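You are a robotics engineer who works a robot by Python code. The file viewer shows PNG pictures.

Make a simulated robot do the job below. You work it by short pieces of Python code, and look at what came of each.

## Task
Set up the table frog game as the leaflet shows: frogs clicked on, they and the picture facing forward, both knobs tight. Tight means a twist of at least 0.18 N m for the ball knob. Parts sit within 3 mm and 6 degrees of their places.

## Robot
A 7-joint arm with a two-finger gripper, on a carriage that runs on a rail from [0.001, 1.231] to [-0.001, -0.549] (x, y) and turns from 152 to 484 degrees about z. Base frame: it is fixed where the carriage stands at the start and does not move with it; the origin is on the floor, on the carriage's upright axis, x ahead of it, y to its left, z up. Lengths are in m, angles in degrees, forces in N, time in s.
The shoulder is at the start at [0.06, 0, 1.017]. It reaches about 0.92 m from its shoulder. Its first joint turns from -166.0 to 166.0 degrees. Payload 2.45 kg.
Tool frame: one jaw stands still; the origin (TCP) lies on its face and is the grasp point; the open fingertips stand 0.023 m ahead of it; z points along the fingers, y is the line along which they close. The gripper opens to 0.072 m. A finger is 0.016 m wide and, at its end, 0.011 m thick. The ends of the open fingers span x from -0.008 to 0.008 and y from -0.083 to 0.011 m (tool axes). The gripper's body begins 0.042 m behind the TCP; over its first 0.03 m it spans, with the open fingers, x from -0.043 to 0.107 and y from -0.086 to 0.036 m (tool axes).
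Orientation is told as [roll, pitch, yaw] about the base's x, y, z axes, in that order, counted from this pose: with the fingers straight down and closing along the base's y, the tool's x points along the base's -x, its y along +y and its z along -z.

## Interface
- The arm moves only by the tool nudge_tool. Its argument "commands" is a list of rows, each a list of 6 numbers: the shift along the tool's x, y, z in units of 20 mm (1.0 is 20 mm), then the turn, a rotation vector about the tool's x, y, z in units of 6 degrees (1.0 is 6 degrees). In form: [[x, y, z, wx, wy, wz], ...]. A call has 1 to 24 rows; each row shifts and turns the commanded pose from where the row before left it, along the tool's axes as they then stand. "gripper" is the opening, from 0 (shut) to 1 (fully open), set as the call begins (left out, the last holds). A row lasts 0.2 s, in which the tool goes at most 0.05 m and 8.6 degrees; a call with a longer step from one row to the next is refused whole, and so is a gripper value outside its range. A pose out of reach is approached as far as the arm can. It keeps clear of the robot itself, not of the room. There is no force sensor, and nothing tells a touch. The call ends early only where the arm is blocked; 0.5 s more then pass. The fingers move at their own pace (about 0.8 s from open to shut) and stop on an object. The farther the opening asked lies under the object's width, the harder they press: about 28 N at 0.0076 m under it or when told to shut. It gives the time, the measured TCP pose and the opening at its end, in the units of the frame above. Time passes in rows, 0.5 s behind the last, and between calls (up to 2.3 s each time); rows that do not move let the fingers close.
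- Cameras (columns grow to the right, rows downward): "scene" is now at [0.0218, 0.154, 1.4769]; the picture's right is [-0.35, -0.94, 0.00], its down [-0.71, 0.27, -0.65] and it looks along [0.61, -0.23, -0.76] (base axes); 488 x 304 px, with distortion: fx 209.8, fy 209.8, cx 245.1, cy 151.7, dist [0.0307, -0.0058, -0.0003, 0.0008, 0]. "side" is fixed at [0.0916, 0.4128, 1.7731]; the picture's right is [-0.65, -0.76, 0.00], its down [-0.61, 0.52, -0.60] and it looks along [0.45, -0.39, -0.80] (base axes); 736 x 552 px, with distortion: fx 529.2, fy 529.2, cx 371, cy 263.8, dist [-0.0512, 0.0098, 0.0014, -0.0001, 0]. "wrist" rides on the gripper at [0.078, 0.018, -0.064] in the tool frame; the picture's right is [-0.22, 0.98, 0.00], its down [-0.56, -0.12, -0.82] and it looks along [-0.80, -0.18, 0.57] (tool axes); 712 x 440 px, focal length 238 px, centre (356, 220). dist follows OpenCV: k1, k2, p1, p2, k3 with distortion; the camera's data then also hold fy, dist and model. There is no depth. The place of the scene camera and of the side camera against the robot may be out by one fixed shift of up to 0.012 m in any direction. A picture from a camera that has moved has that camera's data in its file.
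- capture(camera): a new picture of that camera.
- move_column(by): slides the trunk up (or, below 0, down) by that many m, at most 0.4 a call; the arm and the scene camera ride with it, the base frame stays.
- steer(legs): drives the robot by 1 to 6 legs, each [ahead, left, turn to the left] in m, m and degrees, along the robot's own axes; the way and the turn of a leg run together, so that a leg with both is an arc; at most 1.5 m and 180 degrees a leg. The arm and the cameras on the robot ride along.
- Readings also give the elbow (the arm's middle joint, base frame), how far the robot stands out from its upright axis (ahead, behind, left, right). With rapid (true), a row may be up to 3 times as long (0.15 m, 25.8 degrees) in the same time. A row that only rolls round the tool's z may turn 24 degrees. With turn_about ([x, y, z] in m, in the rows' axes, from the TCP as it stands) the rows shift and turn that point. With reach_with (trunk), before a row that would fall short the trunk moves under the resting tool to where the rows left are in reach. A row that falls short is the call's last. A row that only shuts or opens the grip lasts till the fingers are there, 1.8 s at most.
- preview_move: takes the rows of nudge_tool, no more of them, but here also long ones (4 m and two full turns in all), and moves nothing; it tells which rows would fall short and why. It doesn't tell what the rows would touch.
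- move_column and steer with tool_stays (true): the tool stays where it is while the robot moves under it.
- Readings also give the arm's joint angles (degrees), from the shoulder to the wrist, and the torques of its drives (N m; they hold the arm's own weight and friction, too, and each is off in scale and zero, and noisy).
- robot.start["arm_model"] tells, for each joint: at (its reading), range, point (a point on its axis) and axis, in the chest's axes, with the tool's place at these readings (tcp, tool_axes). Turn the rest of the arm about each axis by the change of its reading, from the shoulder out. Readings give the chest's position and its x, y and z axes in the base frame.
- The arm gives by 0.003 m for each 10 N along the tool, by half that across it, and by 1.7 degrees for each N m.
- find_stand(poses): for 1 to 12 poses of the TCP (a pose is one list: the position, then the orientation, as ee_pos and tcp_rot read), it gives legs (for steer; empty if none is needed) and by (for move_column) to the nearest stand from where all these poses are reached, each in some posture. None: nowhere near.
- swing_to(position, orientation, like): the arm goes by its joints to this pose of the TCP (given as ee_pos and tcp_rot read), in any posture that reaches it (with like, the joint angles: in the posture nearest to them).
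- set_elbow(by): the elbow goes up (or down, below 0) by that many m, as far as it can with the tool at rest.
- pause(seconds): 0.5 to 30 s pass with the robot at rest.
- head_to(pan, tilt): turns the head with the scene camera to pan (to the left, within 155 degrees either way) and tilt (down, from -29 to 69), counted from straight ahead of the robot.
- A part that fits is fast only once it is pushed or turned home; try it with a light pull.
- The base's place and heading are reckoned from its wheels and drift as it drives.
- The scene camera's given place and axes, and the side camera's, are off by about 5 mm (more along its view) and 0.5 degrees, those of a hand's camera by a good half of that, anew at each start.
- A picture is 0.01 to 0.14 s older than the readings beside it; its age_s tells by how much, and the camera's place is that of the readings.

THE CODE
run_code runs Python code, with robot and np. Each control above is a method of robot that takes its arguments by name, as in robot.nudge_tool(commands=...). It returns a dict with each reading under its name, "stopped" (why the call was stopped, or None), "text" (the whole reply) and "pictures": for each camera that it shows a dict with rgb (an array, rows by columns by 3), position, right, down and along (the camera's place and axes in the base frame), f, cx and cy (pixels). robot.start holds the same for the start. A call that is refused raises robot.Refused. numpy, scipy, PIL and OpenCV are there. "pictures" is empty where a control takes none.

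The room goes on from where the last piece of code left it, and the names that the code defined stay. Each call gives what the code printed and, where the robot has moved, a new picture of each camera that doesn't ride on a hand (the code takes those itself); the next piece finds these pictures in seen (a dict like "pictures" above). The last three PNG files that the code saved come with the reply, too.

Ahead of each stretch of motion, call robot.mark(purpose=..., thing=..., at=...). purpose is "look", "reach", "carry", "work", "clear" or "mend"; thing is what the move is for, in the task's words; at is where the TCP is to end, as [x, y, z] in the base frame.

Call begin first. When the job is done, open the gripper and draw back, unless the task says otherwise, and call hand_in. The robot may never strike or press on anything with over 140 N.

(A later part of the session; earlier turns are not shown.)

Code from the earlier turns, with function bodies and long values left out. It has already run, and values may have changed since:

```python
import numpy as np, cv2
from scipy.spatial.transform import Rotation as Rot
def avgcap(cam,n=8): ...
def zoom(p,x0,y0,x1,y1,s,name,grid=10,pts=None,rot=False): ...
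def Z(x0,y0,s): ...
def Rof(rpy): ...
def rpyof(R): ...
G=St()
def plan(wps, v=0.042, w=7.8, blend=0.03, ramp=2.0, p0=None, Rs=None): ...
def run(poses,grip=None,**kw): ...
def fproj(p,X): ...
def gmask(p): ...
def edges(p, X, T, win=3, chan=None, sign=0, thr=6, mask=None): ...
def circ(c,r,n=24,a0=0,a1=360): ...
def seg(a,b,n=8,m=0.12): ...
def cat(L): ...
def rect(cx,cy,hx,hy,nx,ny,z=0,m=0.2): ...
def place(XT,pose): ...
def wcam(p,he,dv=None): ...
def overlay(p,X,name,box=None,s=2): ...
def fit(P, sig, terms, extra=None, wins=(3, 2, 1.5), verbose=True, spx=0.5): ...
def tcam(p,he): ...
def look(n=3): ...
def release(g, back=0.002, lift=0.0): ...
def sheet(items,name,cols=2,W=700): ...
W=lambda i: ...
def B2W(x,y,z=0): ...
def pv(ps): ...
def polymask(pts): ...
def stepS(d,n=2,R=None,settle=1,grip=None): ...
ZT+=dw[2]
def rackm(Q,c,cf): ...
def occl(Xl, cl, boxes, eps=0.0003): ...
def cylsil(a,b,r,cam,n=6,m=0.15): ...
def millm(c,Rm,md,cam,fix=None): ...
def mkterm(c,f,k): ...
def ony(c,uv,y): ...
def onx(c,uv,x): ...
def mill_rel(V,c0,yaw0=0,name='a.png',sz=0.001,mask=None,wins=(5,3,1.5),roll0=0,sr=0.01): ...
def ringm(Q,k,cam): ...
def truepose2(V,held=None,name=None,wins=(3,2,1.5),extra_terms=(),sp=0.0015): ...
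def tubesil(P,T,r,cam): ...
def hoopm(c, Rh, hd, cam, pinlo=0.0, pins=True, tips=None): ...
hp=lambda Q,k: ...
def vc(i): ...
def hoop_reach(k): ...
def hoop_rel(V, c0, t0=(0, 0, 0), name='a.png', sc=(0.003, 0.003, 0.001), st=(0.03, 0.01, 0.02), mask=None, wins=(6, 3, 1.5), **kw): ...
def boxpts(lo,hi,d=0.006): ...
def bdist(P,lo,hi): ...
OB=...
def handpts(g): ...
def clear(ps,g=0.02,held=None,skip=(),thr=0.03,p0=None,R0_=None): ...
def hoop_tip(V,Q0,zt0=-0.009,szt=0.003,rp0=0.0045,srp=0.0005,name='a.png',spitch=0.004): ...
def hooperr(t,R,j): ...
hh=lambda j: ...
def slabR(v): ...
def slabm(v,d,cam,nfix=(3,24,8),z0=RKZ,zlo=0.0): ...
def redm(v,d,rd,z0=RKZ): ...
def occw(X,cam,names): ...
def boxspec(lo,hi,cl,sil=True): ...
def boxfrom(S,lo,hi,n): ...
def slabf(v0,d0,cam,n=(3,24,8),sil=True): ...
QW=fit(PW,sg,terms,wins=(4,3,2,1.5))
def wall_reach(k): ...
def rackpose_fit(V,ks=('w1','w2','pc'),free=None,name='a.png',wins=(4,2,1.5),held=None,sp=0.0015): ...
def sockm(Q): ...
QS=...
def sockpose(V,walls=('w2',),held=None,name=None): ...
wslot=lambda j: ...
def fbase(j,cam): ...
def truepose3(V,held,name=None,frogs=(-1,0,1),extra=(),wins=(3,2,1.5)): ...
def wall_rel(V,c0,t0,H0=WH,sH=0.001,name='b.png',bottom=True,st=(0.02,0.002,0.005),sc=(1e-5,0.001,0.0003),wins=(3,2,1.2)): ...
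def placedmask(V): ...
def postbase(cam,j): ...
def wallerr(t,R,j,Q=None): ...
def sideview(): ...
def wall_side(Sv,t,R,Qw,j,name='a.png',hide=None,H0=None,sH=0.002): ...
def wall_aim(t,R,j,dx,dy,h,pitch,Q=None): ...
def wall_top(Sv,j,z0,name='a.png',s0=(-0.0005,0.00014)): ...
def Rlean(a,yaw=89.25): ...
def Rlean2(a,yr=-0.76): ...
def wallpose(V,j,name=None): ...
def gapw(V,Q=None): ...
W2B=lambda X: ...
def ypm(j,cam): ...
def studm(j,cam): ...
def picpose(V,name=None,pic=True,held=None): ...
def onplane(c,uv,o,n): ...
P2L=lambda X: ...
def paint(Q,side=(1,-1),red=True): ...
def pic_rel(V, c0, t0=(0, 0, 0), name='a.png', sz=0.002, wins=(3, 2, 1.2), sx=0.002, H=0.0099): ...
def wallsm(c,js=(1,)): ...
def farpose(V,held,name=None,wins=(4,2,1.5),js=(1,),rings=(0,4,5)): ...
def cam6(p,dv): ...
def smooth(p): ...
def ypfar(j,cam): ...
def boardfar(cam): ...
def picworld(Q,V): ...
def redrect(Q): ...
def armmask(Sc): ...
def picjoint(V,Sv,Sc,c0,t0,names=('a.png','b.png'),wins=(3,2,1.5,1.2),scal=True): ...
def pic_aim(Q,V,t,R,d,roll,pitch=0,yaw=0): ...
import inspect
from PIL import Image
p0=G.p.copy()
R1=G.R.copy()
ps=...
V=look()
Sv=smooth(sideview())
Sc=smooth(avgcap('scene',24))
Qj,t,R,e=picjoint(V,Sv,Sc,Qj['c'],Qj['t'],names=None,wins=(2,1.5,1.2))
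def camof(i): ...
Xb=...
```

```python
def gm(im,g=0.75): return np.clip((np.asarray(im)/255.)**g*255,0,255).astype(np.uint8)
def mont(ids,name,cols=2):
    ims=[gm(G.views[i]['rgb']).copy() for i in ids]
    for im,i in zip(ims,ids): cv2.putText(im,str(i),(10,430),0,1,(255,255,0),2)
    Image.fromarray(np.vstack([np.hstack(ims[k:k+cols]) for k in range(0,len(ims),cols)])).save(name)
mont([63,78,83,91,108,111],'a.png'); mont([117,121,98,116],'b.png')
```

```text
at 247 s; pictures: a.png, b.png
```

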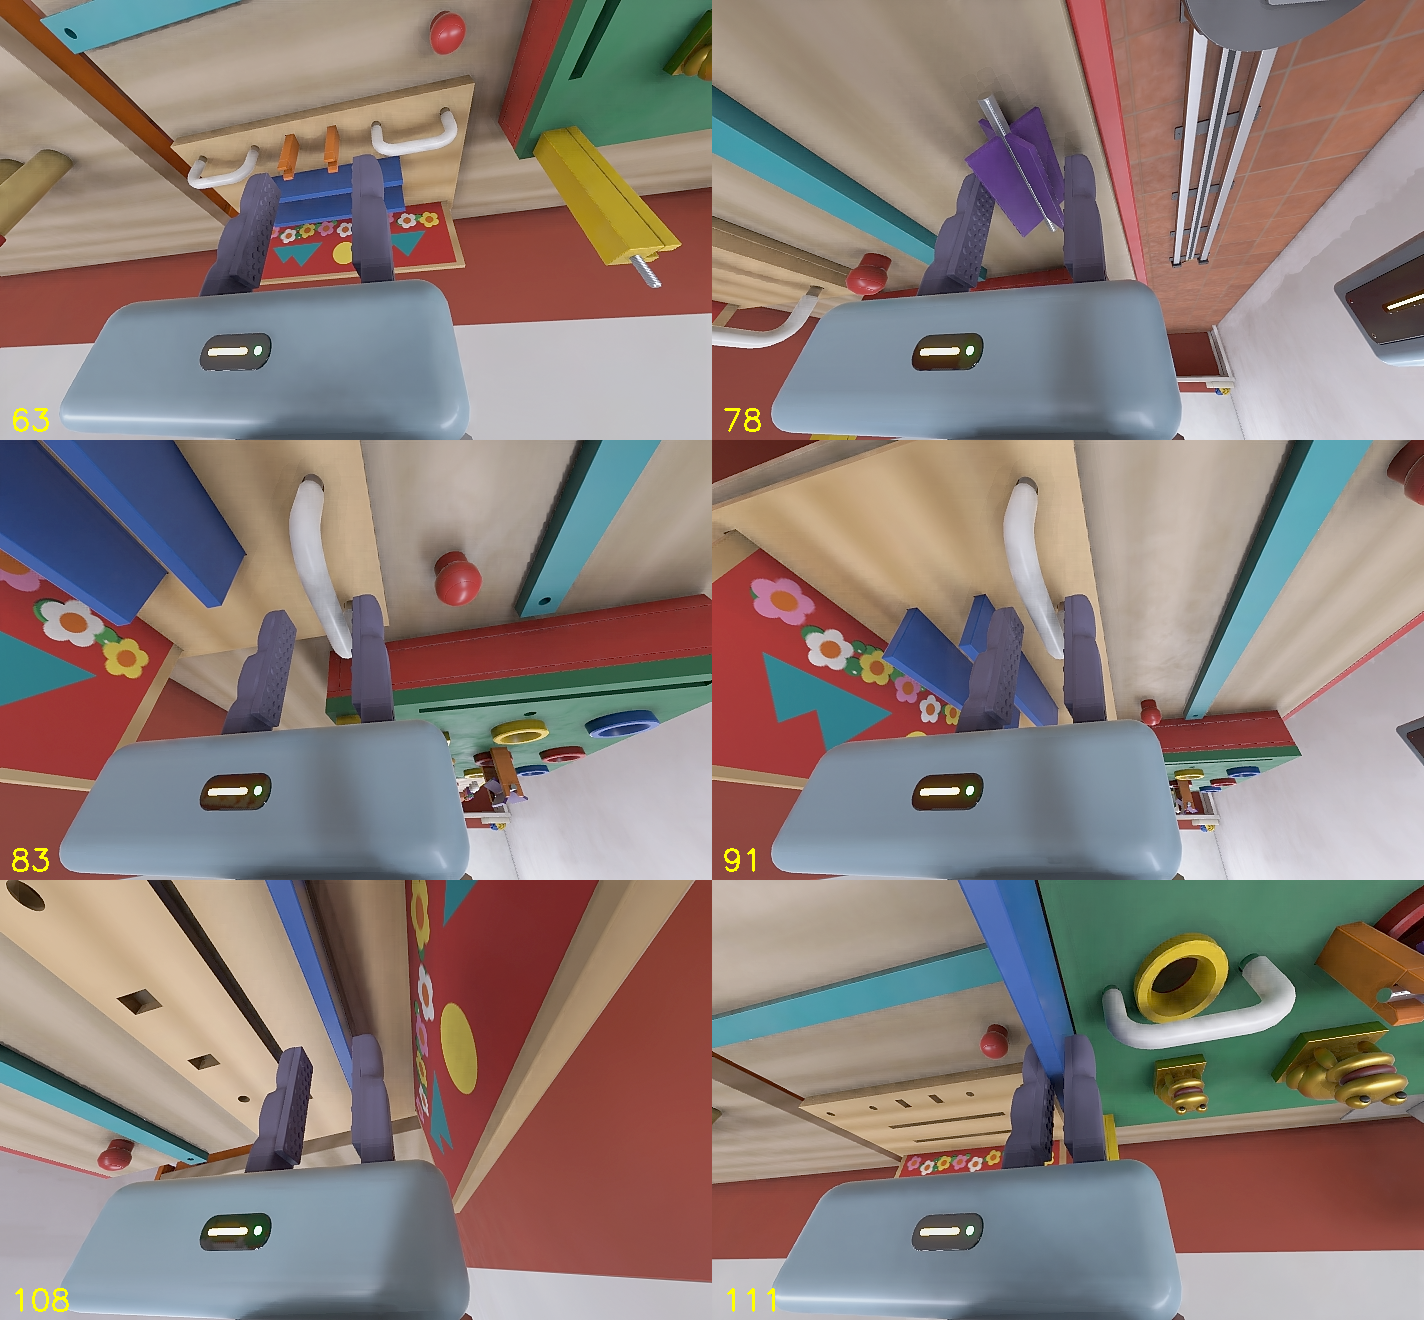

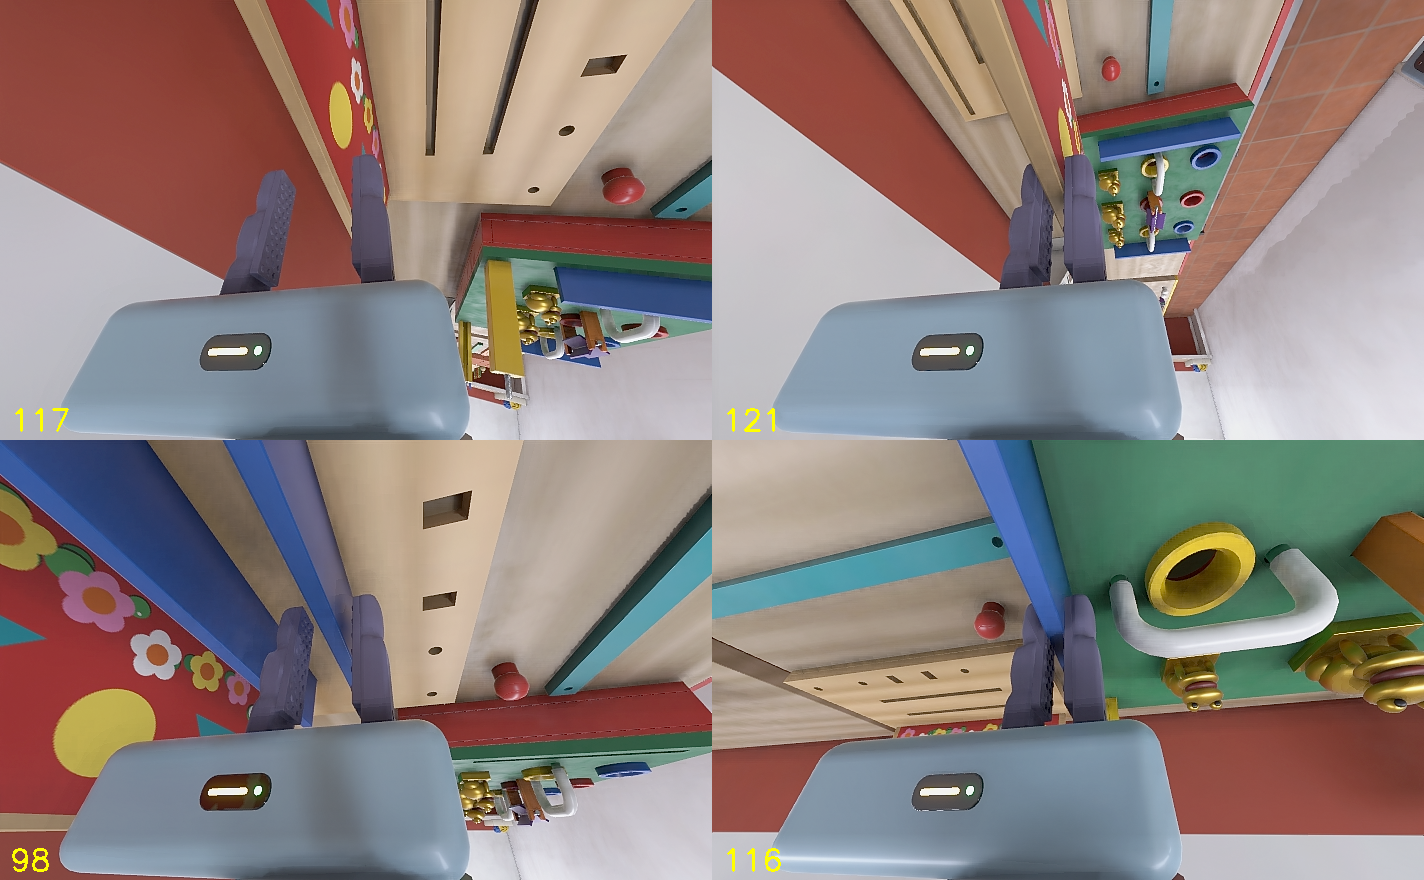

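```python
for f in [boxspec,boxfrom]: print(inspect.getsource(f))
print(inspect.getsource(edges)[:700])
def barloc(Q,cl,n=(6,50,3),holes=True):
    # local model, origin: centre of the underside
    hw,hl,th,yh,rh=Q['bd']; lo=[-hw,-hl,0]; hi=[hw,hl,th]
    return lo,hi
def barm(Q0,cam,n=(6,50,3)):
    hw,hl,th,yh,rh=Q0['bd']; b=Q0['bar']; cl=Rot.from_euler('z',-b[3]).apply(np.array(cam['position'])-b[:3])
    S=boxspec([-hw,-hl,0],[hw,hl,th],cl)
    def f(Q):
        hw,hl,th,yh,rh=Q['bd']; return place(boxfrom(S,[-hw,-hl,0],[hw,hl,th],n),Q['bar'])
    return f
def barh(Q):
    hw,hl,th,yh,rh=Q['bd']; return place(cat([circ([0,k*yh,th],rh,16) for k in(1,-1)]),Q['bar'])
QB={'bar':np.array([0.5432,-0.586,ZT,-0.009]),'bd':np.array([0.0135,0.193,0.008,0.180,0.0036])}
ids=[63,78,83,91,98,108,116,117,121]
def showbar(Q,ids,name,cams=None):
    it=[]
    for i in ids:
        c=camof(i) if cams is None else cams[i](Q); X=np.vstack([barm(Q,c)(Q)[0],barh(Q)[0]]); uv=fproj(c,X); ok=(uv[:,0]>0)&(uv[:,0]<712)&(uv[:,1]>0)&(uv[:,1]<440)&((X-c['position'])@np.array(c['along'])>0.02); it.append((c,X[ok]))
    sheet(it,name,cols=3,W=600)
showbar(QB,ids,'a.png')
```

```text
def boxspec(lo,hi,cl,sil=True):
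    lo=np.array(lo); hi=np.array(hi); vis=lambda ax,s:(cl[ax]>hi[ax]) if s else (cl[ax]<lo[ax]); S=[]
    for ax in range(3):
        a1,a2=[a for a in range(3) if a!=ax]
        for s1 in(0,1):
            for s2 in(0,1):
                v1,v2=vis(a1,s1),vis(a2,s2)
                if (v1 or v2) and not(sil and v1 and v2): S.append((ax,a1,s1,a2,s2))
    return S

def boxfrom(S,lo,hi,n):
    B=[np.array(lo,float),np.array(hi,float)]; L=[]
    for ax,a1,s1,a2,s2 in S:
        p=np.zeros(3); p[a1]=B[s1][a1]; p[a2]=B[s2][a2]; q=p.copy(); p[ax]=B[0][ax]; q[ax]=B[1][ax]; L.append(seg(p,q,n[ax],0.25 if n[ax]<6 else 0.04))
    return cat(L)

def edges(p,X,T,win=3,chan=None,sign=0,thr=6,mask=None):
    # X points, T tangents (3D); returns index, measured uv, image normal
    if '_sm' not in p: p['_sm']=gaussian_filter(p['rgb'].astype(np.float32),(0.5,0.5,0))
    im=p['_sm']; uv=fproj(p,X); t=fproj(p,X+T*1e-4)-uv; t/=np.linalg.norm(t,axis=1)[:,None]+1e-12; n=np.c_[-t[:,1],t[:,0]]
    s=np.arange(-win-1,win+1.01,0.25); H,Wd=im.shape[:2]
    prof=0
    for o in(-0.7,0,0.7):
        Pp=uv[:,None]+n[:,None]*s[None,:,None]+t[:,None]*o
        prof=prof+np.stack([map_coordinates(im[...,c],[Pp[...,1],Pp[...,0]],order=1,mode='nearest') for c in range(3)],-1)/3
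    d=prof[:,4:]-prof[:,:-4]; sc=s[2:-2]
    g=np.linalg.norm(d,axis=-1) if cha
at 247 s; pictures: a.png
```

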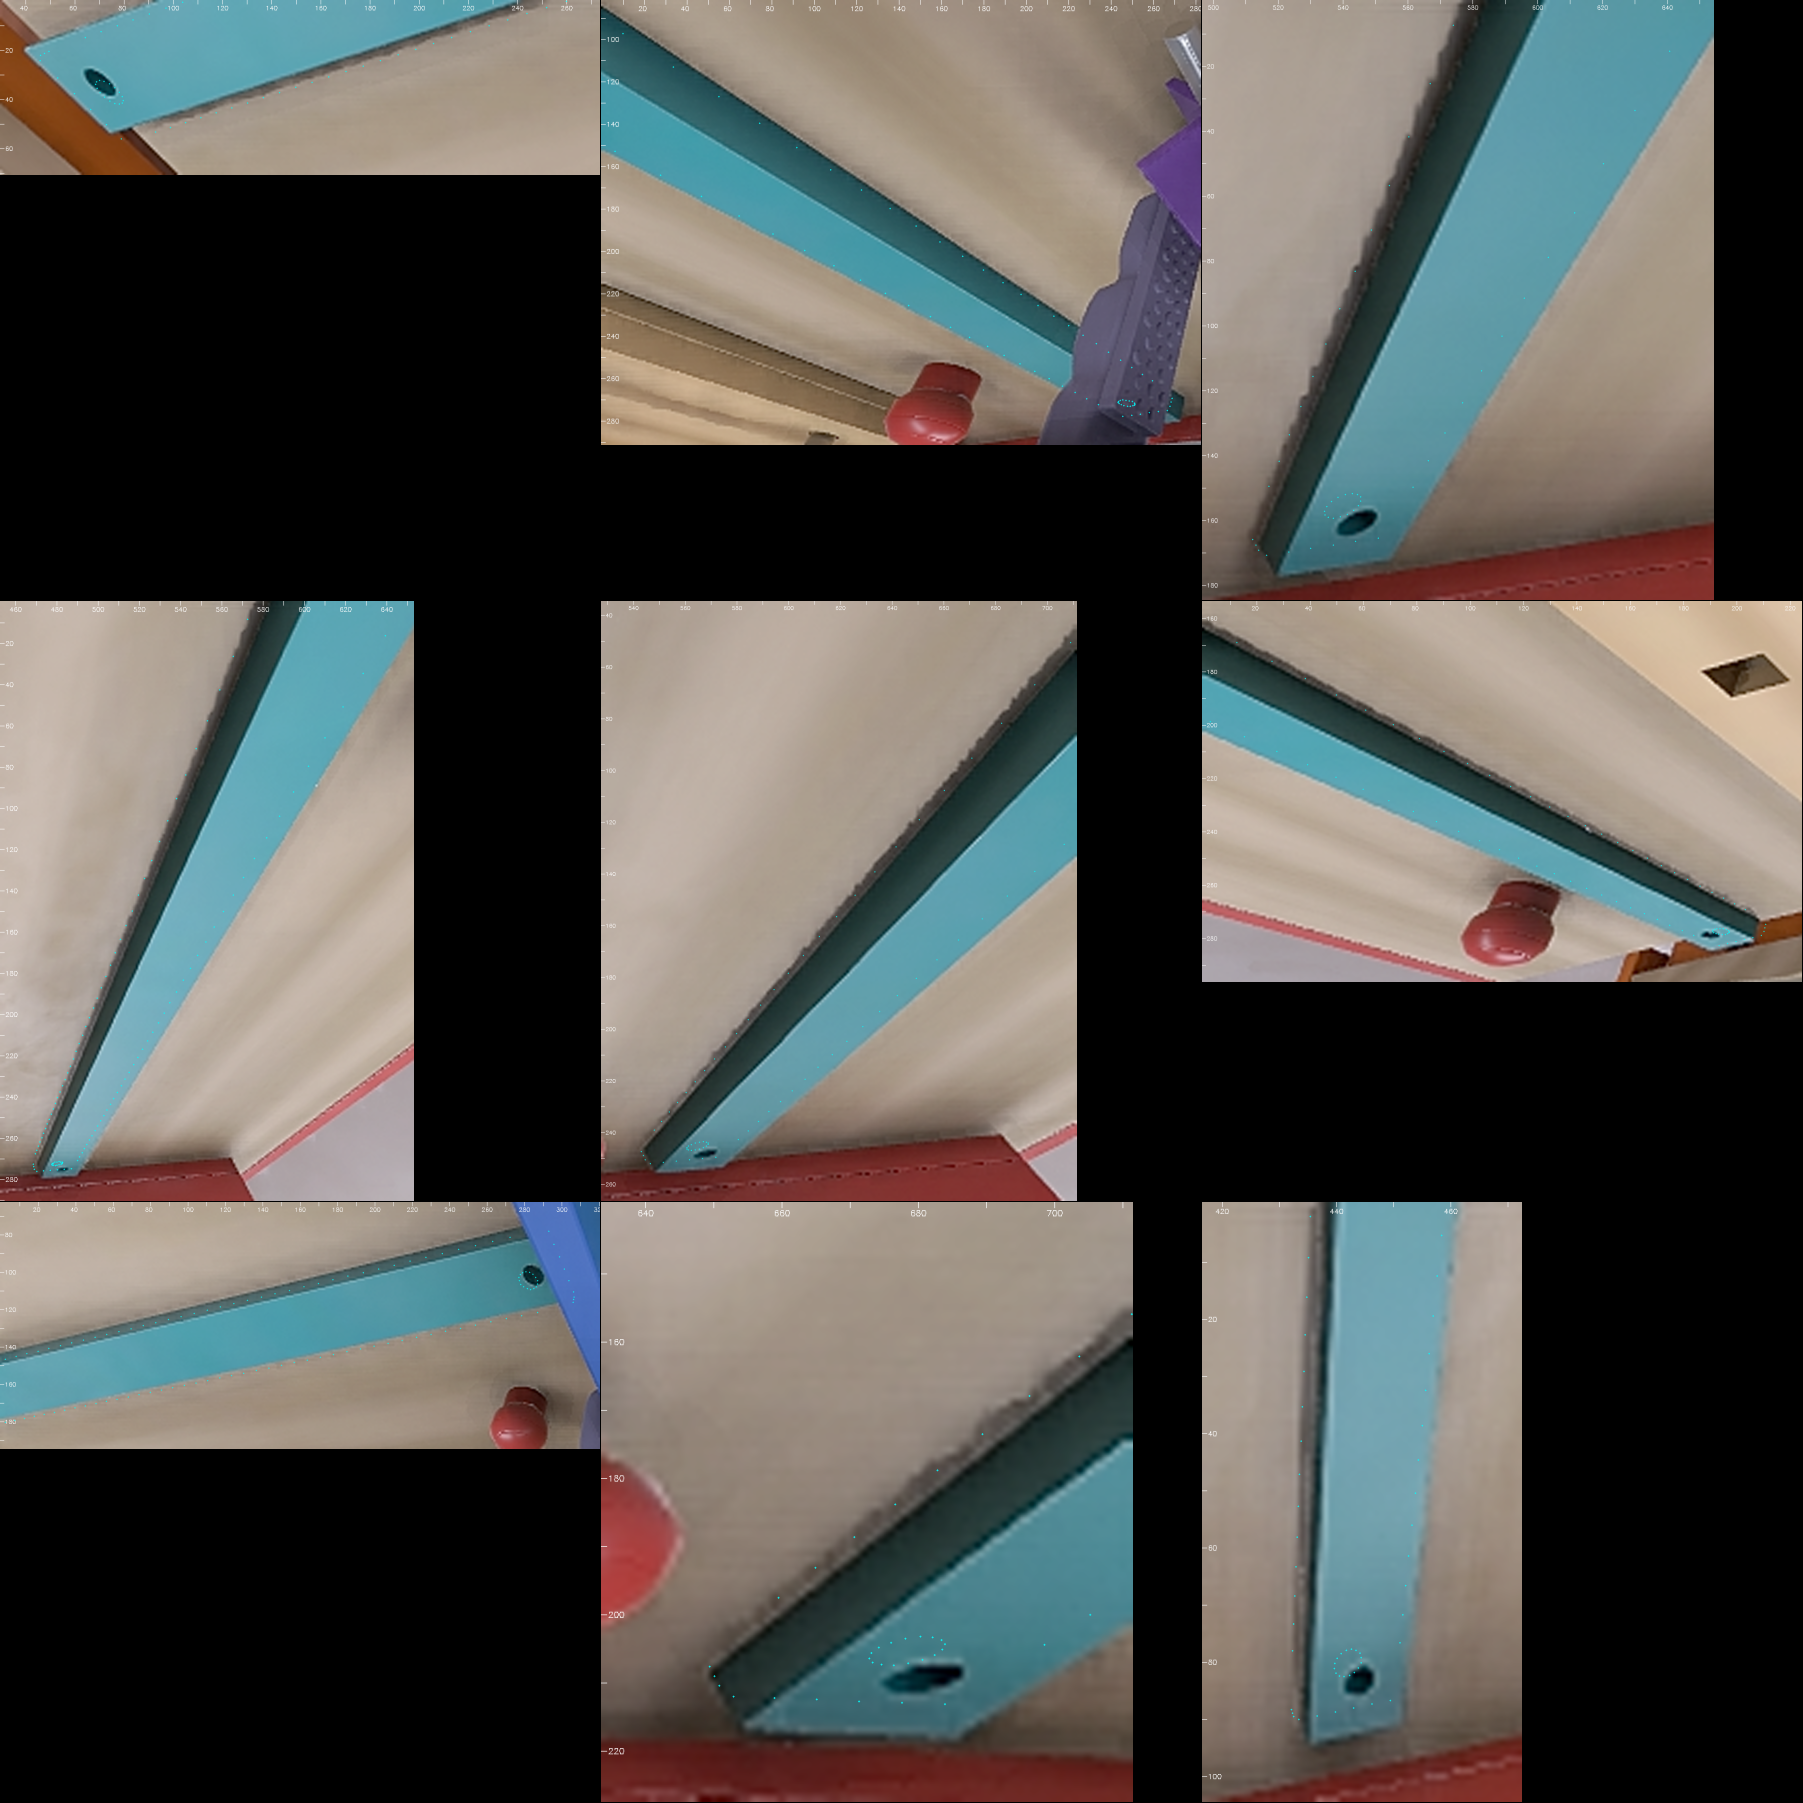

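```python
def perturb(c,dv):
    q=dict(c); Rr=Rot.from_rotvec(dv[3:]).as_matrix(); t,R=c['tool']
    q['position']=t+dv[:3]+Rr@(np.array(c['position'])-t)
    for k in('right','down','along'): q[k]=Rr@np.array(c[k])
    q['tool']=(t+dv[:3],Rr@R); return q
def bartop(Q0,cam,n=(6,50,3)):
    # top-face edges only
    def f(Q):
        hw,hl,th,yh,rh=Q['bd']; return place(cat(rect(0,0,hw,hl,n[0],n[1],th,0.03)),Q['bar'])
    return f
def barlow(Q0,cam):
    hw,hl,th,yh,rh=Q0['bd']; b=Q0['bar']; cl=Rot.from_euler('z',-b[3]).apply(np.array(cam['position'])-b[:3]); s=np.sign(cl[0])
    def f(Q):
        hw,hl,th,yh,rh=Q['bd']; return place(seg([s*hw,-hl,0],[s*hw,hl,0],50,0.03),Q['bar'])
    return f
QB={'bar':np.array([0.5422,-0.5845,ZT,-0.009]),'bd':np.array([0.0125,0.194,0.010,0.180,0.0035])}
P=dict(QB); sg={'bar':(QB['bar'],[.005,.005,.0004,.01]),'bd':(QB['bd'],[.002,.003,.002,.0002,.001])}; terms=[]; cams={}
for i in ids:
    c0=camof(i); v=G.views[i]; k='v%d'%i; P[k]=np.zeros(6); s_=1 if i!=121 else 3; sg[k]=(0,[.0005*s_]*3+[.0015*s_]*3)
    cf=(lambda c0,k:lambda Q:perturb(c0,Q[k]))(c0,k); cams[i]=cf; m=gmask(v)
    if i==116: m=m|polymask([[260,0],[712,0],[712,440],[350,440],[296,122]])
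    terms.append((cf,(lambda f:lambda Q,c:f(Q))(bartop(QB,c0)),dict(mask=m,name='t%d'%i)))
    terms.append((cf,(lambda f:lambda Q,c:f(Q))(barlow(QB,c0)),dict(mask=m,name='l',chan=[-1,1,0],thr=3,w=0.6)))
    terms.append((cf,lambda Q,c:barh(Q),dict(mask=m,name='h',chan=[0,1,0])))
QB=fit(P,sg,terms,wins=(3,2,1.5,1.2))
showbar(QB,ids,'a.png',cams)
```

```text
t63 n32 0.06 | l n4 0.42 | h n16 0.08 | t78 n30 0.21 | l n14 0.13 | h n0 0.00 | t83 n33 0.06 | l n13 0.08 | h n16 0.05 | t91 n92 0.05 | l n44 0.14 | h n9 0.09 | t98 n49 0.12 | l n25 0.08 | h n14 0.10 | t108 n55 0.07 | l n26 0.12 | h n15 0.09 | t116 n76 0.07 | l n36 0.07 | h n15 0.05 | t117 n14 0.07 | l n8 0.15 | h n16 0.05 | t121 n34 0.14 | l n8 0.99 | h n16 0.15
   bar [ 540.12 -582.36  760.4    -8.97] +- [0.24 0.33 0.23 0.8 ]
   bd [ 12.84 195.18  11.39 180.1    3.78] +- [0.03 0.25 0.08 0.18 0.05]
   v63 [ 0.11  0.13 -0.05  0.33 -0.13  0.16] +- [0.32 0.44 0.43 1.21 1.35 1.03]
   v78 [ 0.31 -0.1  -0.03 -1.11  0.77  0.39] +- [0.42 0.49 0.33 1.2  1.35 1.41]
   v83 [0.14 0.04 0.16 0.33 0.43 0.27] +- [0.31 0.39 0.36 1.29 1.36 1.19]
   v91 [ 0.12 -0.08 -0.15 -1.56  0.04 -0.93] +- [0.31 0.48 0.35 0.97 1.35 0.91]
   v98 [-0.13  0.14  0.44 -0.31  0.99 -0.83] +- [0.35 0.45 0.35 0.98 1.29 1.11]
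   v108 [-0.43  0.19  0.31  0.77  0.88 -0.4 ] +- [0.42 0.44 0.38 0.96 1.19 1.17]
   v116 [-0.05 -0.4  -0.13 -0.34  0.27  0.83] +- [0.32 0.36 0.39 1.29 1.44 0.93]
   v117 [-0.03  0.11  0.18  0.38  0.46 -0.31] +- [0.42 0.44 0.42 1.31 1.2  1.18]
   v121 [-0.07 -0.35  0.36 -0.32  0.2   0.43] +- [1.1  1.21 1.35 3.08 3.16 2.84]
at 247 s; pictures: a.png
```

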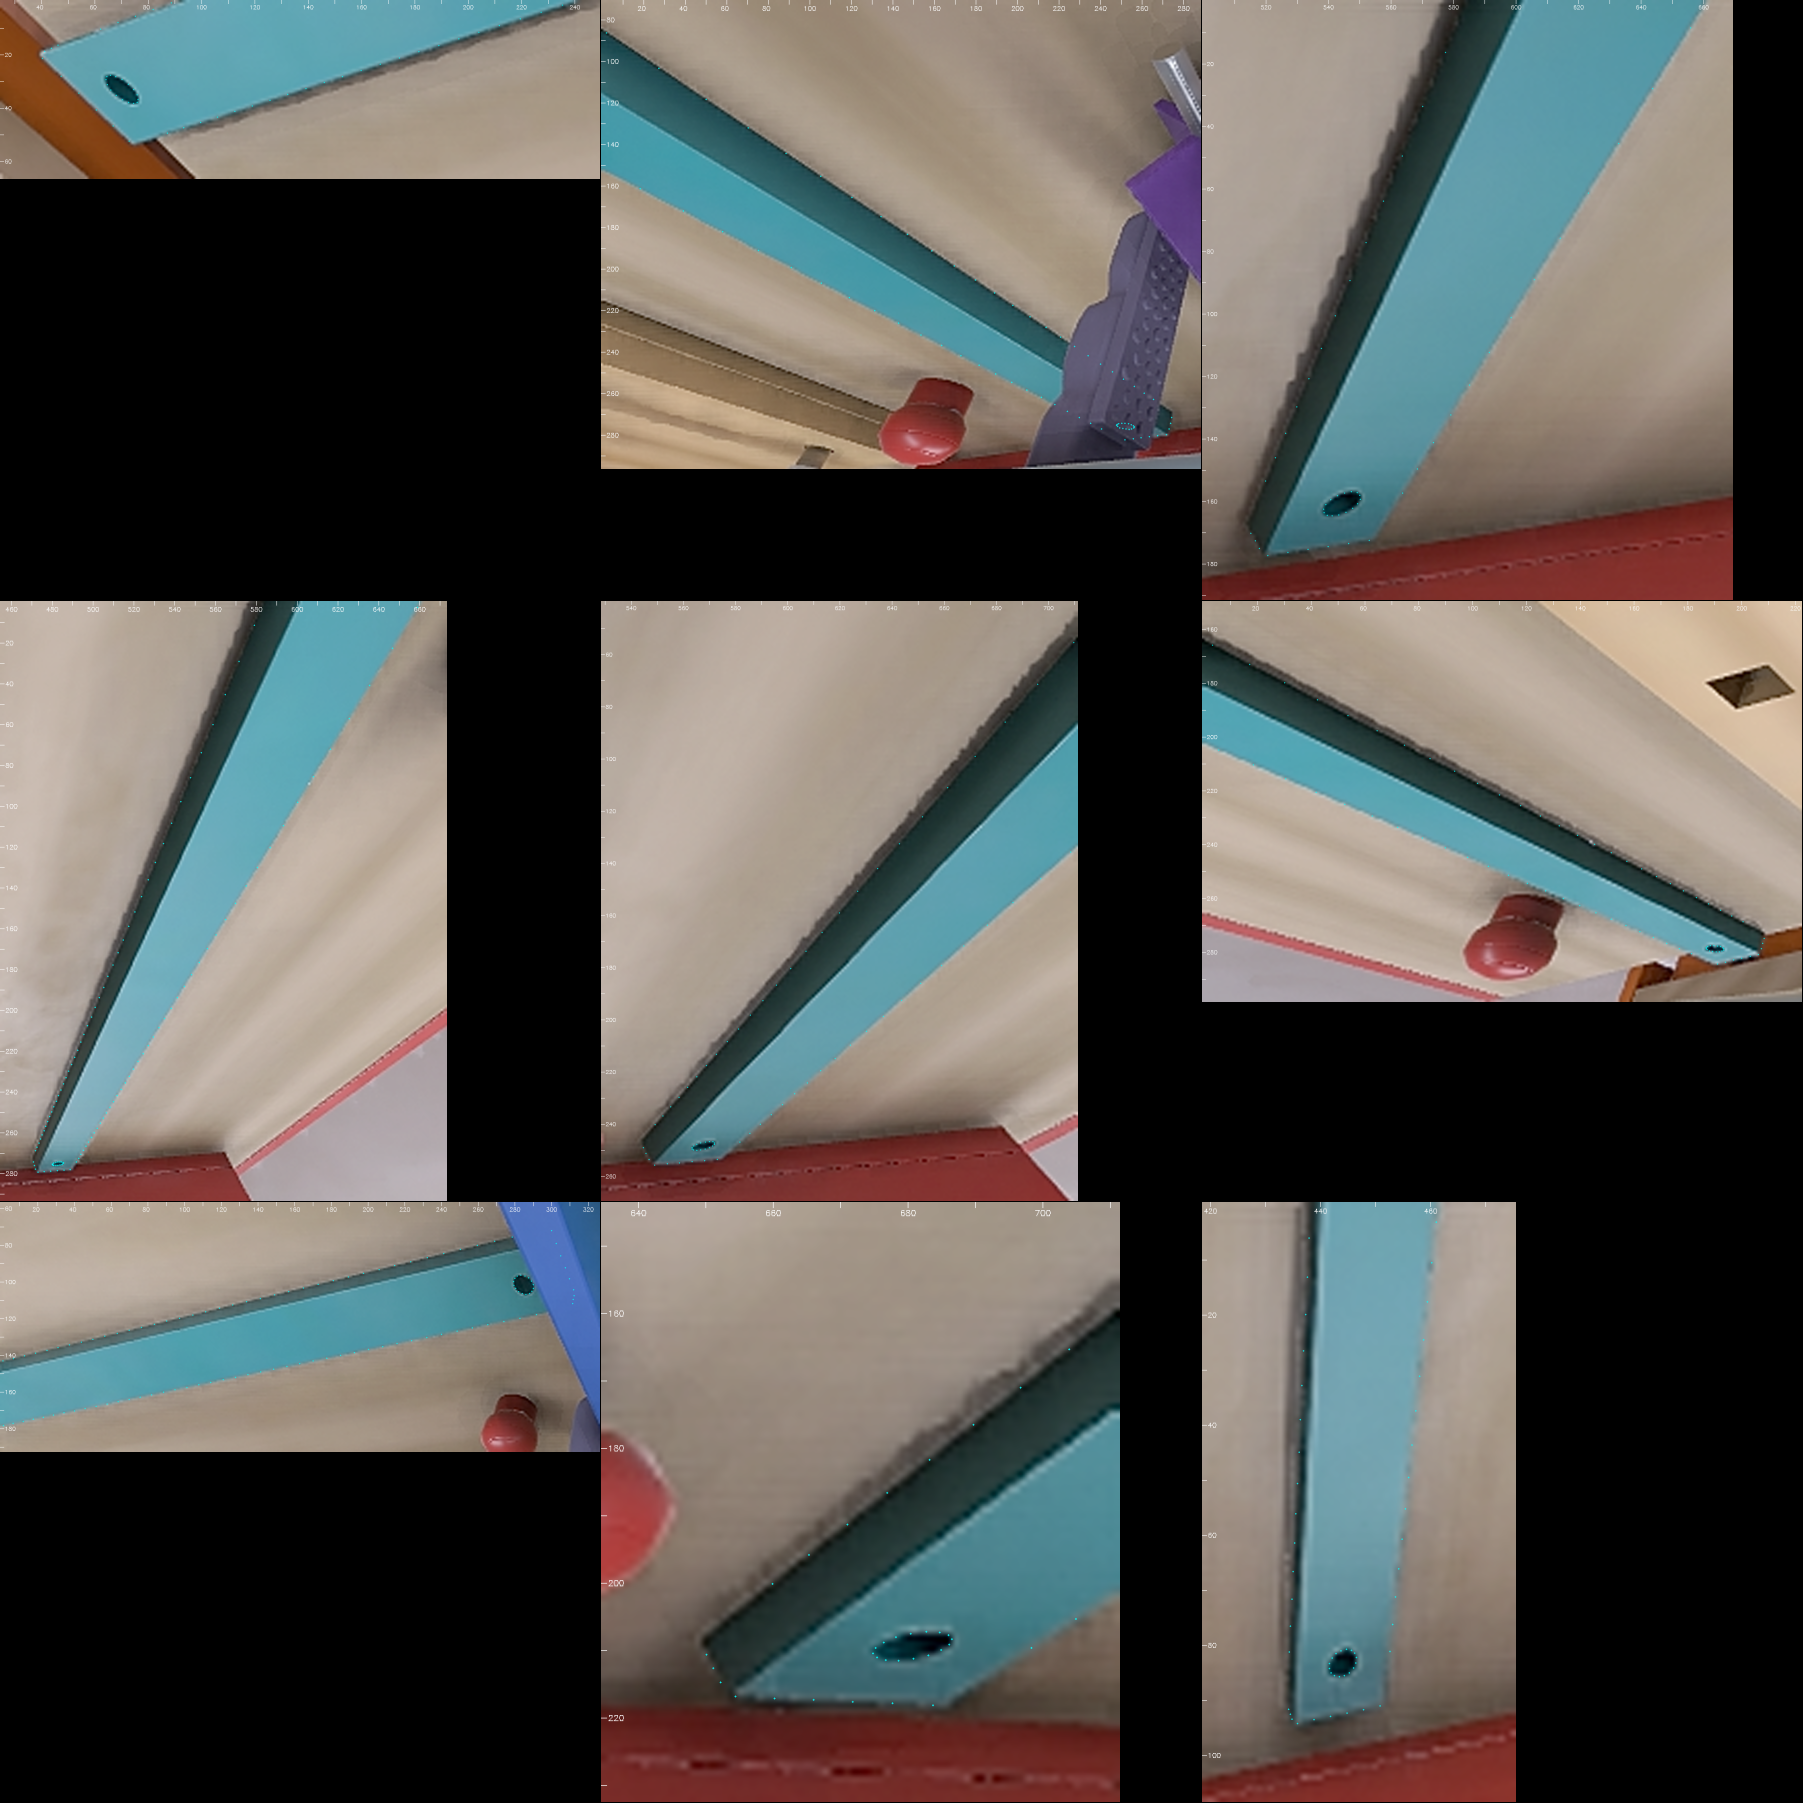

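```python
def sphsil(c,r,cam,n=36,zmin=None):
    c=np.array(c,float); v=np.array(cam)-c; D=np.linalg.norm(v); v/=D; a=np.cross(v,[0,0,1.]); a/=np.linalg.norm(a); b=np.cross(a,v); s=r/D; rr=r*np.sqrt(1-s*s)
    th=np.linspace(0,2*np.pi,n,endpoint=False)[:,None]
    return c+v*r*s+rr*(a*np.cos(th)+b*np.sin(th)), -a*np.sin(th)+b*np.cos(th)
def knobm(key,Q0,cam):
    def full(Q):
        rb,hb,rc,hc=Q['kd']; p=Q[key]; cp=np.array(cam['position']); v=cp-p; az=np.degrees(np.arctan2(v[1],v[0]))
        return [sphsil(p+[0,0,hb],rb,cp),cat(cylsil(p,p+[0,0,hc],rc,cp,5,0.15)+[circ(p,rc,10,az-75,az+75)])]
    rb,hb,rc,hc=Q0['kd']; p=Q0[key]; A,B=full(Q0); cp=np.array(cam['position'])
    # ball points not over the collar; collar points not hidden by the ball
    uvc=fproj(cam,np.vstack([circ(p,rc*1.1,24)[0],circ(p+[0,0,hc],rc*1.1,24)[0]])); hull=cv2.convexHull(np.float32(uvc))
    ka=np.array([cv2.pointPolygonTest(hull,(float(u[0]),float(u[1])),False)<0 for u in fproj(cam,A[0])])
    d=B[0]-cp; d/=np.linalg.norm(d,axis=1)[:,None]; w=p+[0,0,hb]-cp; kb=np.linalg.norm(w-(d@w)[:,None]*d,axis=1)>rb*1.06
    def f(Q):
        A,B=full(Q); return np.vstack([A[0][ka],B[0][kb]]),np.vstack([A[1][ka],B[1][kb]])
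    return f
QK={'k1':np.array([0.6107,-0.4431,0.7604]),'k2':np.array([0.4906,-0.7112,0.7604]),'kd':np.array([0.0135,0.020,0.010,0.011])}
kv=[(63,'k1'),(78,'k1'),(83,'k1'),(98,'k1'),(116,'k1'),(117,'k1'),(108,'k2'),(109,'k2'),(110,'k2')]
def kcam(i): return cams[i](QB) if i in cams else camof(i)
sheet([(kcam(i),knobm(k,QK,kcam(i))(QK)[0]) for i,k in kv],'a.png',cols=3,W=500)
```

```text
at 247 s; pictures: a.png
```

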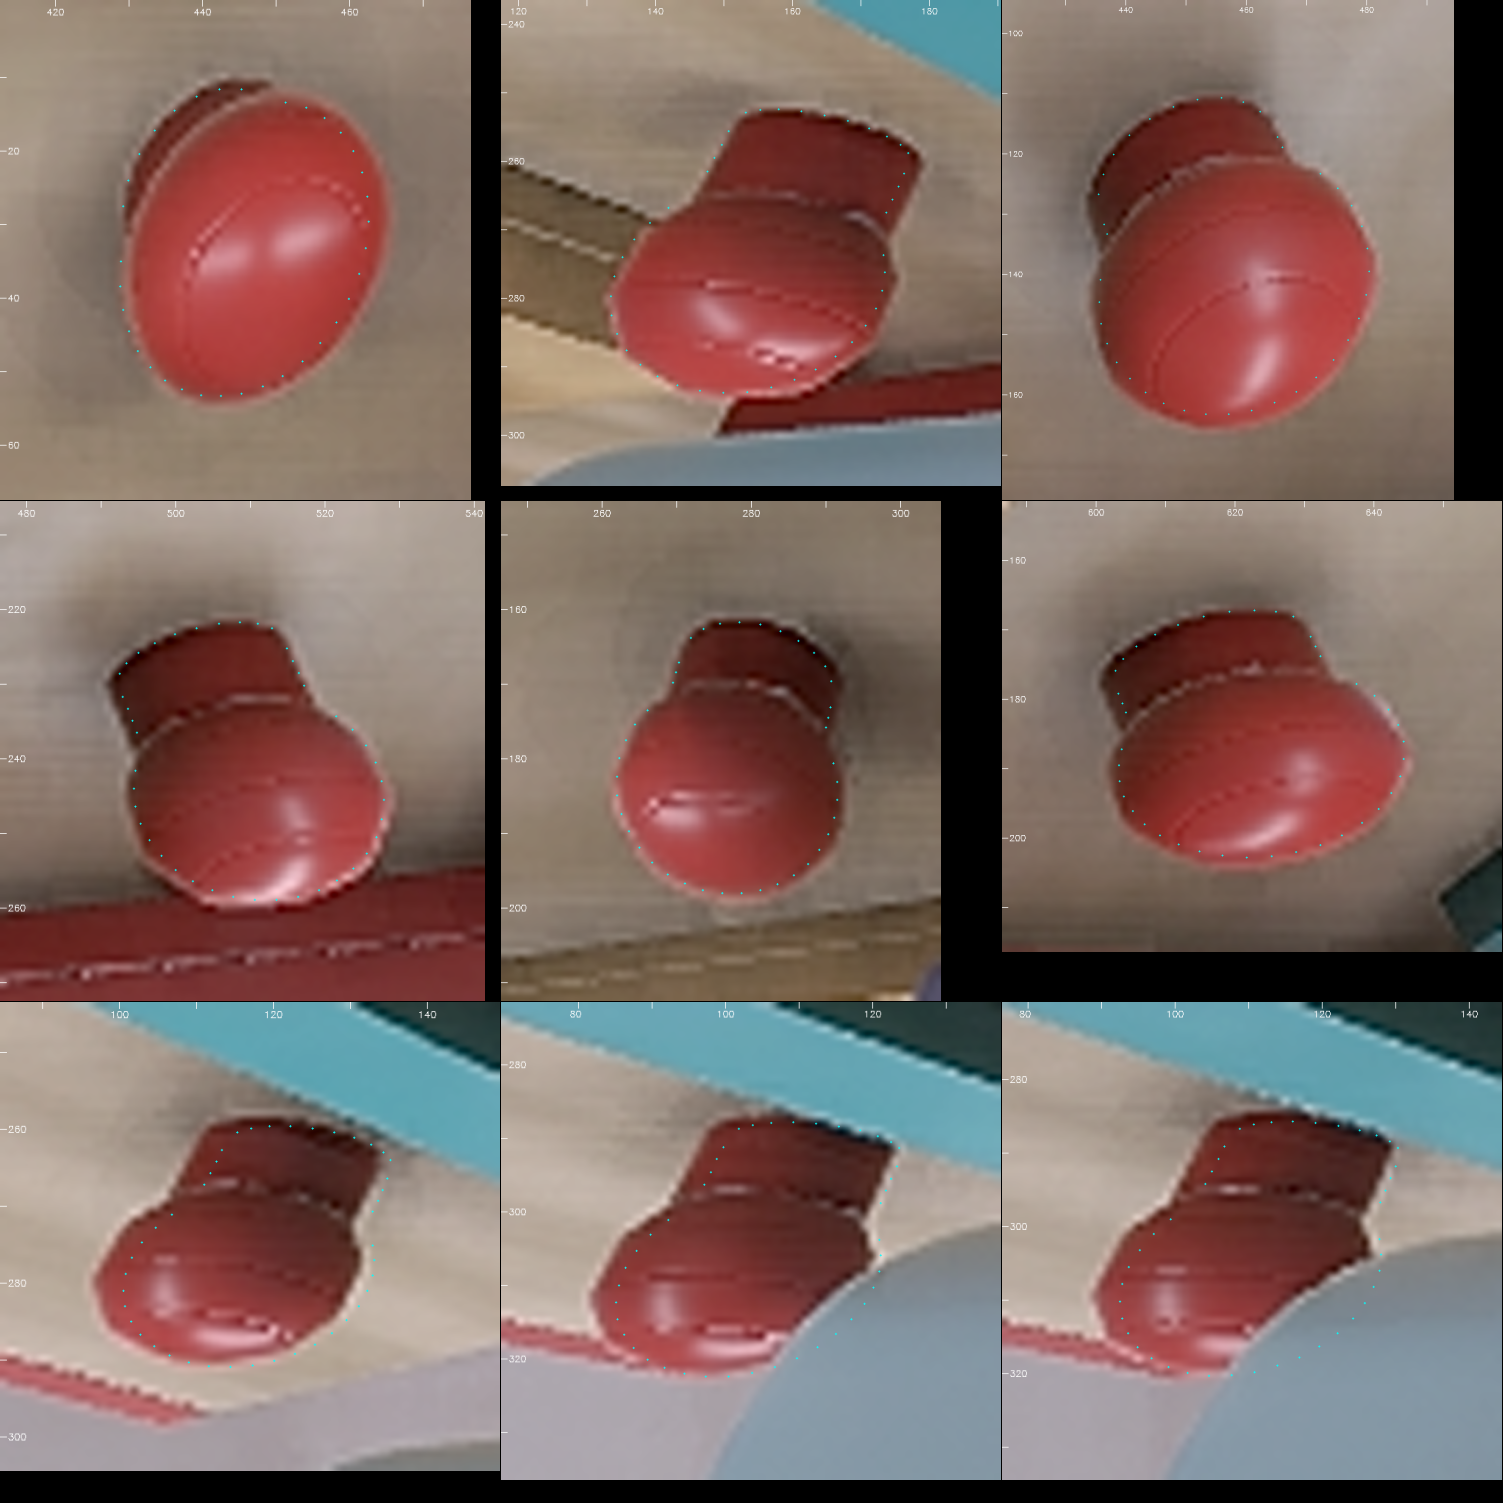

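```python
QK['k2']=np.array([0.4895,-0.7095,0.7604]); QK['kd']=np.array([0.014,0.020,0.0106,0.011])
terms=[]
for i,k in kv+[(91,'k1'),(121,'k1')]:
    c=kcam(i); terms.append(((lambda c:lambda Q:c)(c),(lambda f:lambda Q,c:f(Q))(knobm(k,QK,c)),dict(mask=gmask(G.views[i]),chan=[1,-1,0],name='%s_%d'%(k,i))))
QK=fit(QK,{'k1':(QK['k1'],[.003,.003,.0003]),'k2':(QK['k2'],[.003,.003,.0003]),'kd':(QK['kd'],[.002,.002,.002,.0001])},terms,wins=(3,2,1.5))
def addbox(name,lo,hi): OB[name]=(np.array(lo),np.array(hi))
addbox('picture',B2W(0.150,-0.171,0),B2W(0.160,0.171,0.125))
addbox('knob2',QK['k2']+[-.015,-.015,0],QK['k2']+[.015,.015,.035]); addbox('knob1',QK['k1']+[-.015,-.015,0],QK['k1']+[.015,.015,.035])
addbox('bar',[0.525,-0.778,0.76],[0.555,-0.387,0.772])
Rbar=Rof([0,0,90+np.degrees(QB['bar'][3])])
print(rpyof(Rbar), G.ro)
pg=QB['bar'][:3]+Rbar@[0,0.013+0.0015,0]+[0,0,0.025]; print(pg)
q=G.p+G.R@np.array([0,0.002,-0.002])
wps=[(q+[0,0,0.045],G.R),(np.array([0.64,-0.29,1.01]),Rbar),(np.array([0.575,-0.50,0.93]),Rbar),(np.array([0.553,pg[1],0.84]),Rbar)]
ps=plan(wps,p0=q,blend=0.04); print(len(ps)); clear(ps,0.04,p0=q,thr=0.025); pv([(q,G.R)]+ps)
```

```text
k1_63 n33 0.25 | k1_78 n38 0.20 | k1_83 n35 0.23 | k1_98 n35 0.19 | k1_116 n33 0.26 | k1_117 n34 0.18 | k2_108 n33 0.31 | k2_109 n26 0.39 | k2_110 n22 0.13 | k1_91 n31 0.21 | k1_121 n33 0.10
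   k1 [ 610.79 -442.03  760.62] +- [0.05 0.06 0.1 ]
   k2 [ 490.21 -709.18  760.23] +- [0.71 0.42 0.27]
   kd [13.85 20.33 10.75 11.  ] +- [0.04 0.13 0.07 0.1 ]
[ 0.          0.         89.48581192] [-0.0008 -0.0007  0.    ]
[ 0.52562348 -0.582227    0.78540223]
15
clear: fingers-picture 0mm@0, fingers-ypR 19mm@6, fingers-studR 24mm@6
every row is in reach
at 247 s; pictures: scene, side
```

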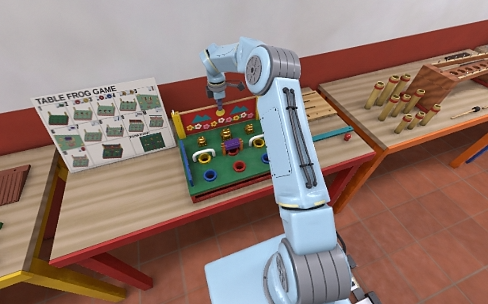

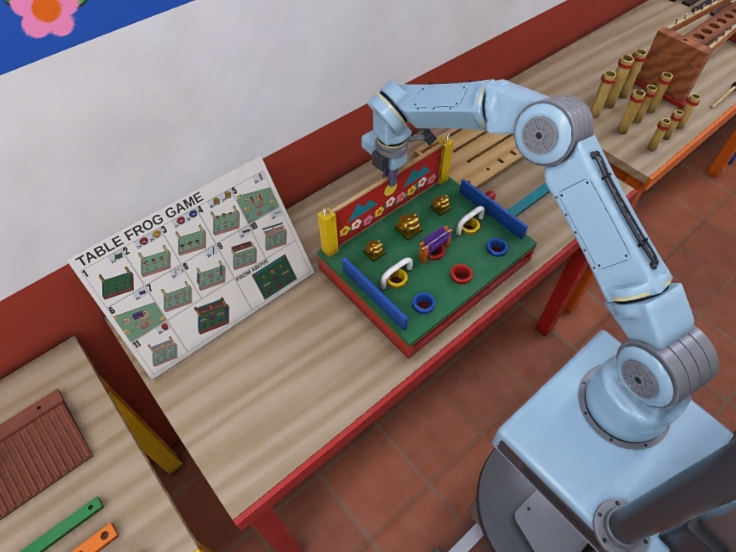

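```python
robot.mark(purpose='clear',thing='picture panel',at=(q+[0,0,0.045]).tolist())
r=release(0.040,back=0.002,lift=0.002)
robot.mark(purpose='reach',thing='teal bar',at=pg.tolist())
wps=[(G.p+[0,0,0.05],G.R),(np.array([0.635,-0.28,1.012]),Rbar),(np.array([0.575,-0.50,0.93]),Rbar),(np.array([0.550,pg[1],0.835]),Rbar)]
ps=plan(wps,blend=0.04); clear(ps,0.04,thr=0.025,skip=('picture',))
r=run(ps)
V=look(); Image.fromarray(gm(V['rgb'])).save('w.png')
```

```text
t 248.0 cmd [ 0.699  -0.1705  0.9555] [ 0.3 -0.2 90.3] ee [0.6994, -0.1711, 0.9539] [0.2, -0.1, 90.0] d(mm) [ 0.4 -0.6 -1.6] grip 0.0394 stop None
   q [11.2, 51.7, 25.0, 67.5, -43.2, 77.2, -97.8] tau [-0.45, -27.36, 2.75, -7.84, -0.02, -0.19, 0.1] chest z 1.0168
clear: fingers-ypR 23mm@6
t 251.7 cmd [ 0.55   -0.5822  0.835 ] [ 0.   0.  89.5] ee [0.5466, -0.5813, 0.8362] [0.2, 0.1, 89.0] d(mm) [-3.4  0.9  1.2] grip 0.0394 stop None
   q [50.9, 59.6, 22.2, 73.6, -41.0, 60.3, -128.6] tau [-0.9, -28.27, 2.89, -6.5, 0.05, -0.18, 0.14] chest z 1.0184
view 130 tool by cam [ 0.5465 -0.5808  0.8369] [ 0.06  0.11 89.04] d(mm) [-3.5  1.4  1.9]
at 252 s; pictures: scene, side, w.png
```

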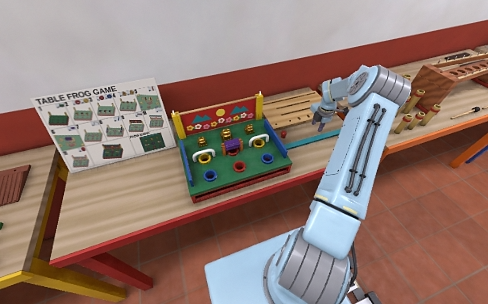

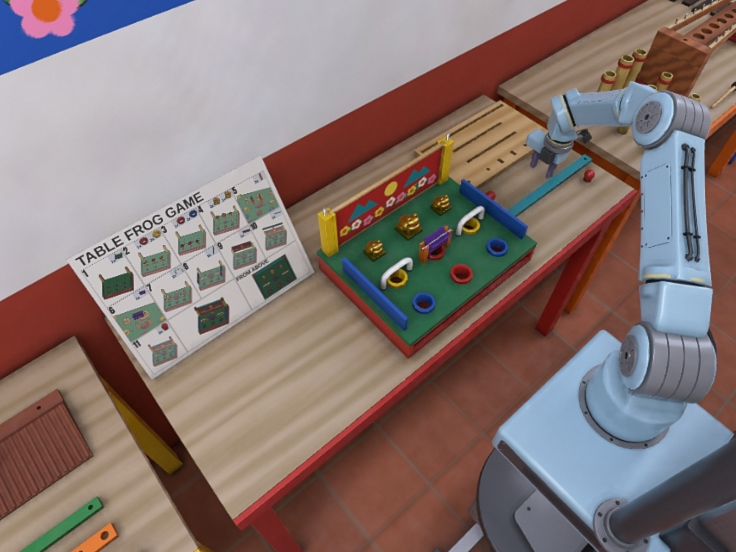

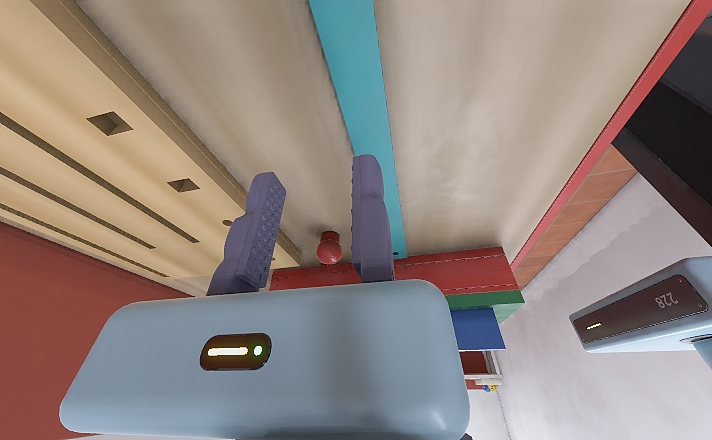

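```python
def tablepose(V,bar=True,knobs=('k1',),name=None,held=None,wins=(4,2,1.5,1.2),extra=()):
    cf=lambda Q:wcam(V,G.he,Q['v']); c=wcam(V,G.he); m=gmask(V) if held is None else gmask(V)|held; SK=sockm(QS); RK=rackm(QW,c,c); K=lambda XT:(lambda Q,c:XT)
    terms=[(cf,K(SK),dict(mask=m,name='sock')),(cf,K(RK),dict(mask=m,name='rack',w=0.4))]
    if bar:
        QQ=dict(QB); hw,hl,th,yh,rh=QB['bd']
        terms+=[(cf,K(bartop(QB,c,(8,120,3))(QB)),dict(mask=m,name='bar',w=0.6)),(cf,K(barh(QB)),dict(mask=m,name='hole',chan=[0,1,0]))]
    for k in knobs: terms.append((cf,K(knobm(k,QK,c)(QK)),dict(mask=m,chan=[1,-1,0],name=k,w=0.7)))
    for XT,o in extra: terms.append((cf,K(XT),o))
    Q=fit({'v':np.zeros(6)},{'v':(0,[.0015]*3+[.0025]*3)},terms,wins=wins); c=cf(Q); V['true']=c; t,R=c['tool']
    print('true tool',t.round(4),rpyof(R).round(2),'err vs cmd mm',((t-G.p)*1e3).round(2))
    if name: overlay(c,np.vstack([tm[1](Q,c)[0] for tm in terms]),name)
    return t,R
t,R=tablepose(V,name='a.png')
print(G.r['text'])
```

```text
sock n44 0.09 | rack n20 0.24 | bar n104 0.18 | hole n6 0.09 | k1 n43 0.29
   v [-0.06 -1.46 -0.38  1.43  1.41  0.01] +- [0.11 0.16 0.22 1.21 1.64 0.78]
true tool [ 0.547  -0.5834  0.8357] [ 0.18  0.   89.11] err vs cmd mm [-3.05 -1.14  0.72]
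clock: 251.7
ee_pos: [0.5466, -0.5813, 0.8362]
tcp_rot: [0.2, 0.1, 89.0]
grip_width: 0.0394
joint angles: [50.9, 59.6, 22.2, 73.6, -41.0, 60.3, -128.6]
joint torques: [-0.9, -28.27, 2.89, -6.5, 0.05, -0.18, 0.14]
elbow: [0.3021, -0.4547, 1.1951]
joints allow a turn about the tool's z of: [360.0, -50.0]
trunk travel left (down, up): [-0.5, 0.09]
robot x, y, heading: [-0.002, -0.1789, -0.4]
stands out: [0.628, 0.228, 1.62, 0.581]
chest position: [0.0003, -0.1781, 1.0184]
chest axes: [[1.0, -0.0052, 0.0], [0.0052, 1.0, 0.0], [0.0, 0.0, 1.0]]
head pan, tilt: [-20.5, 49.6]
at 252 s; pictures: a.png
```

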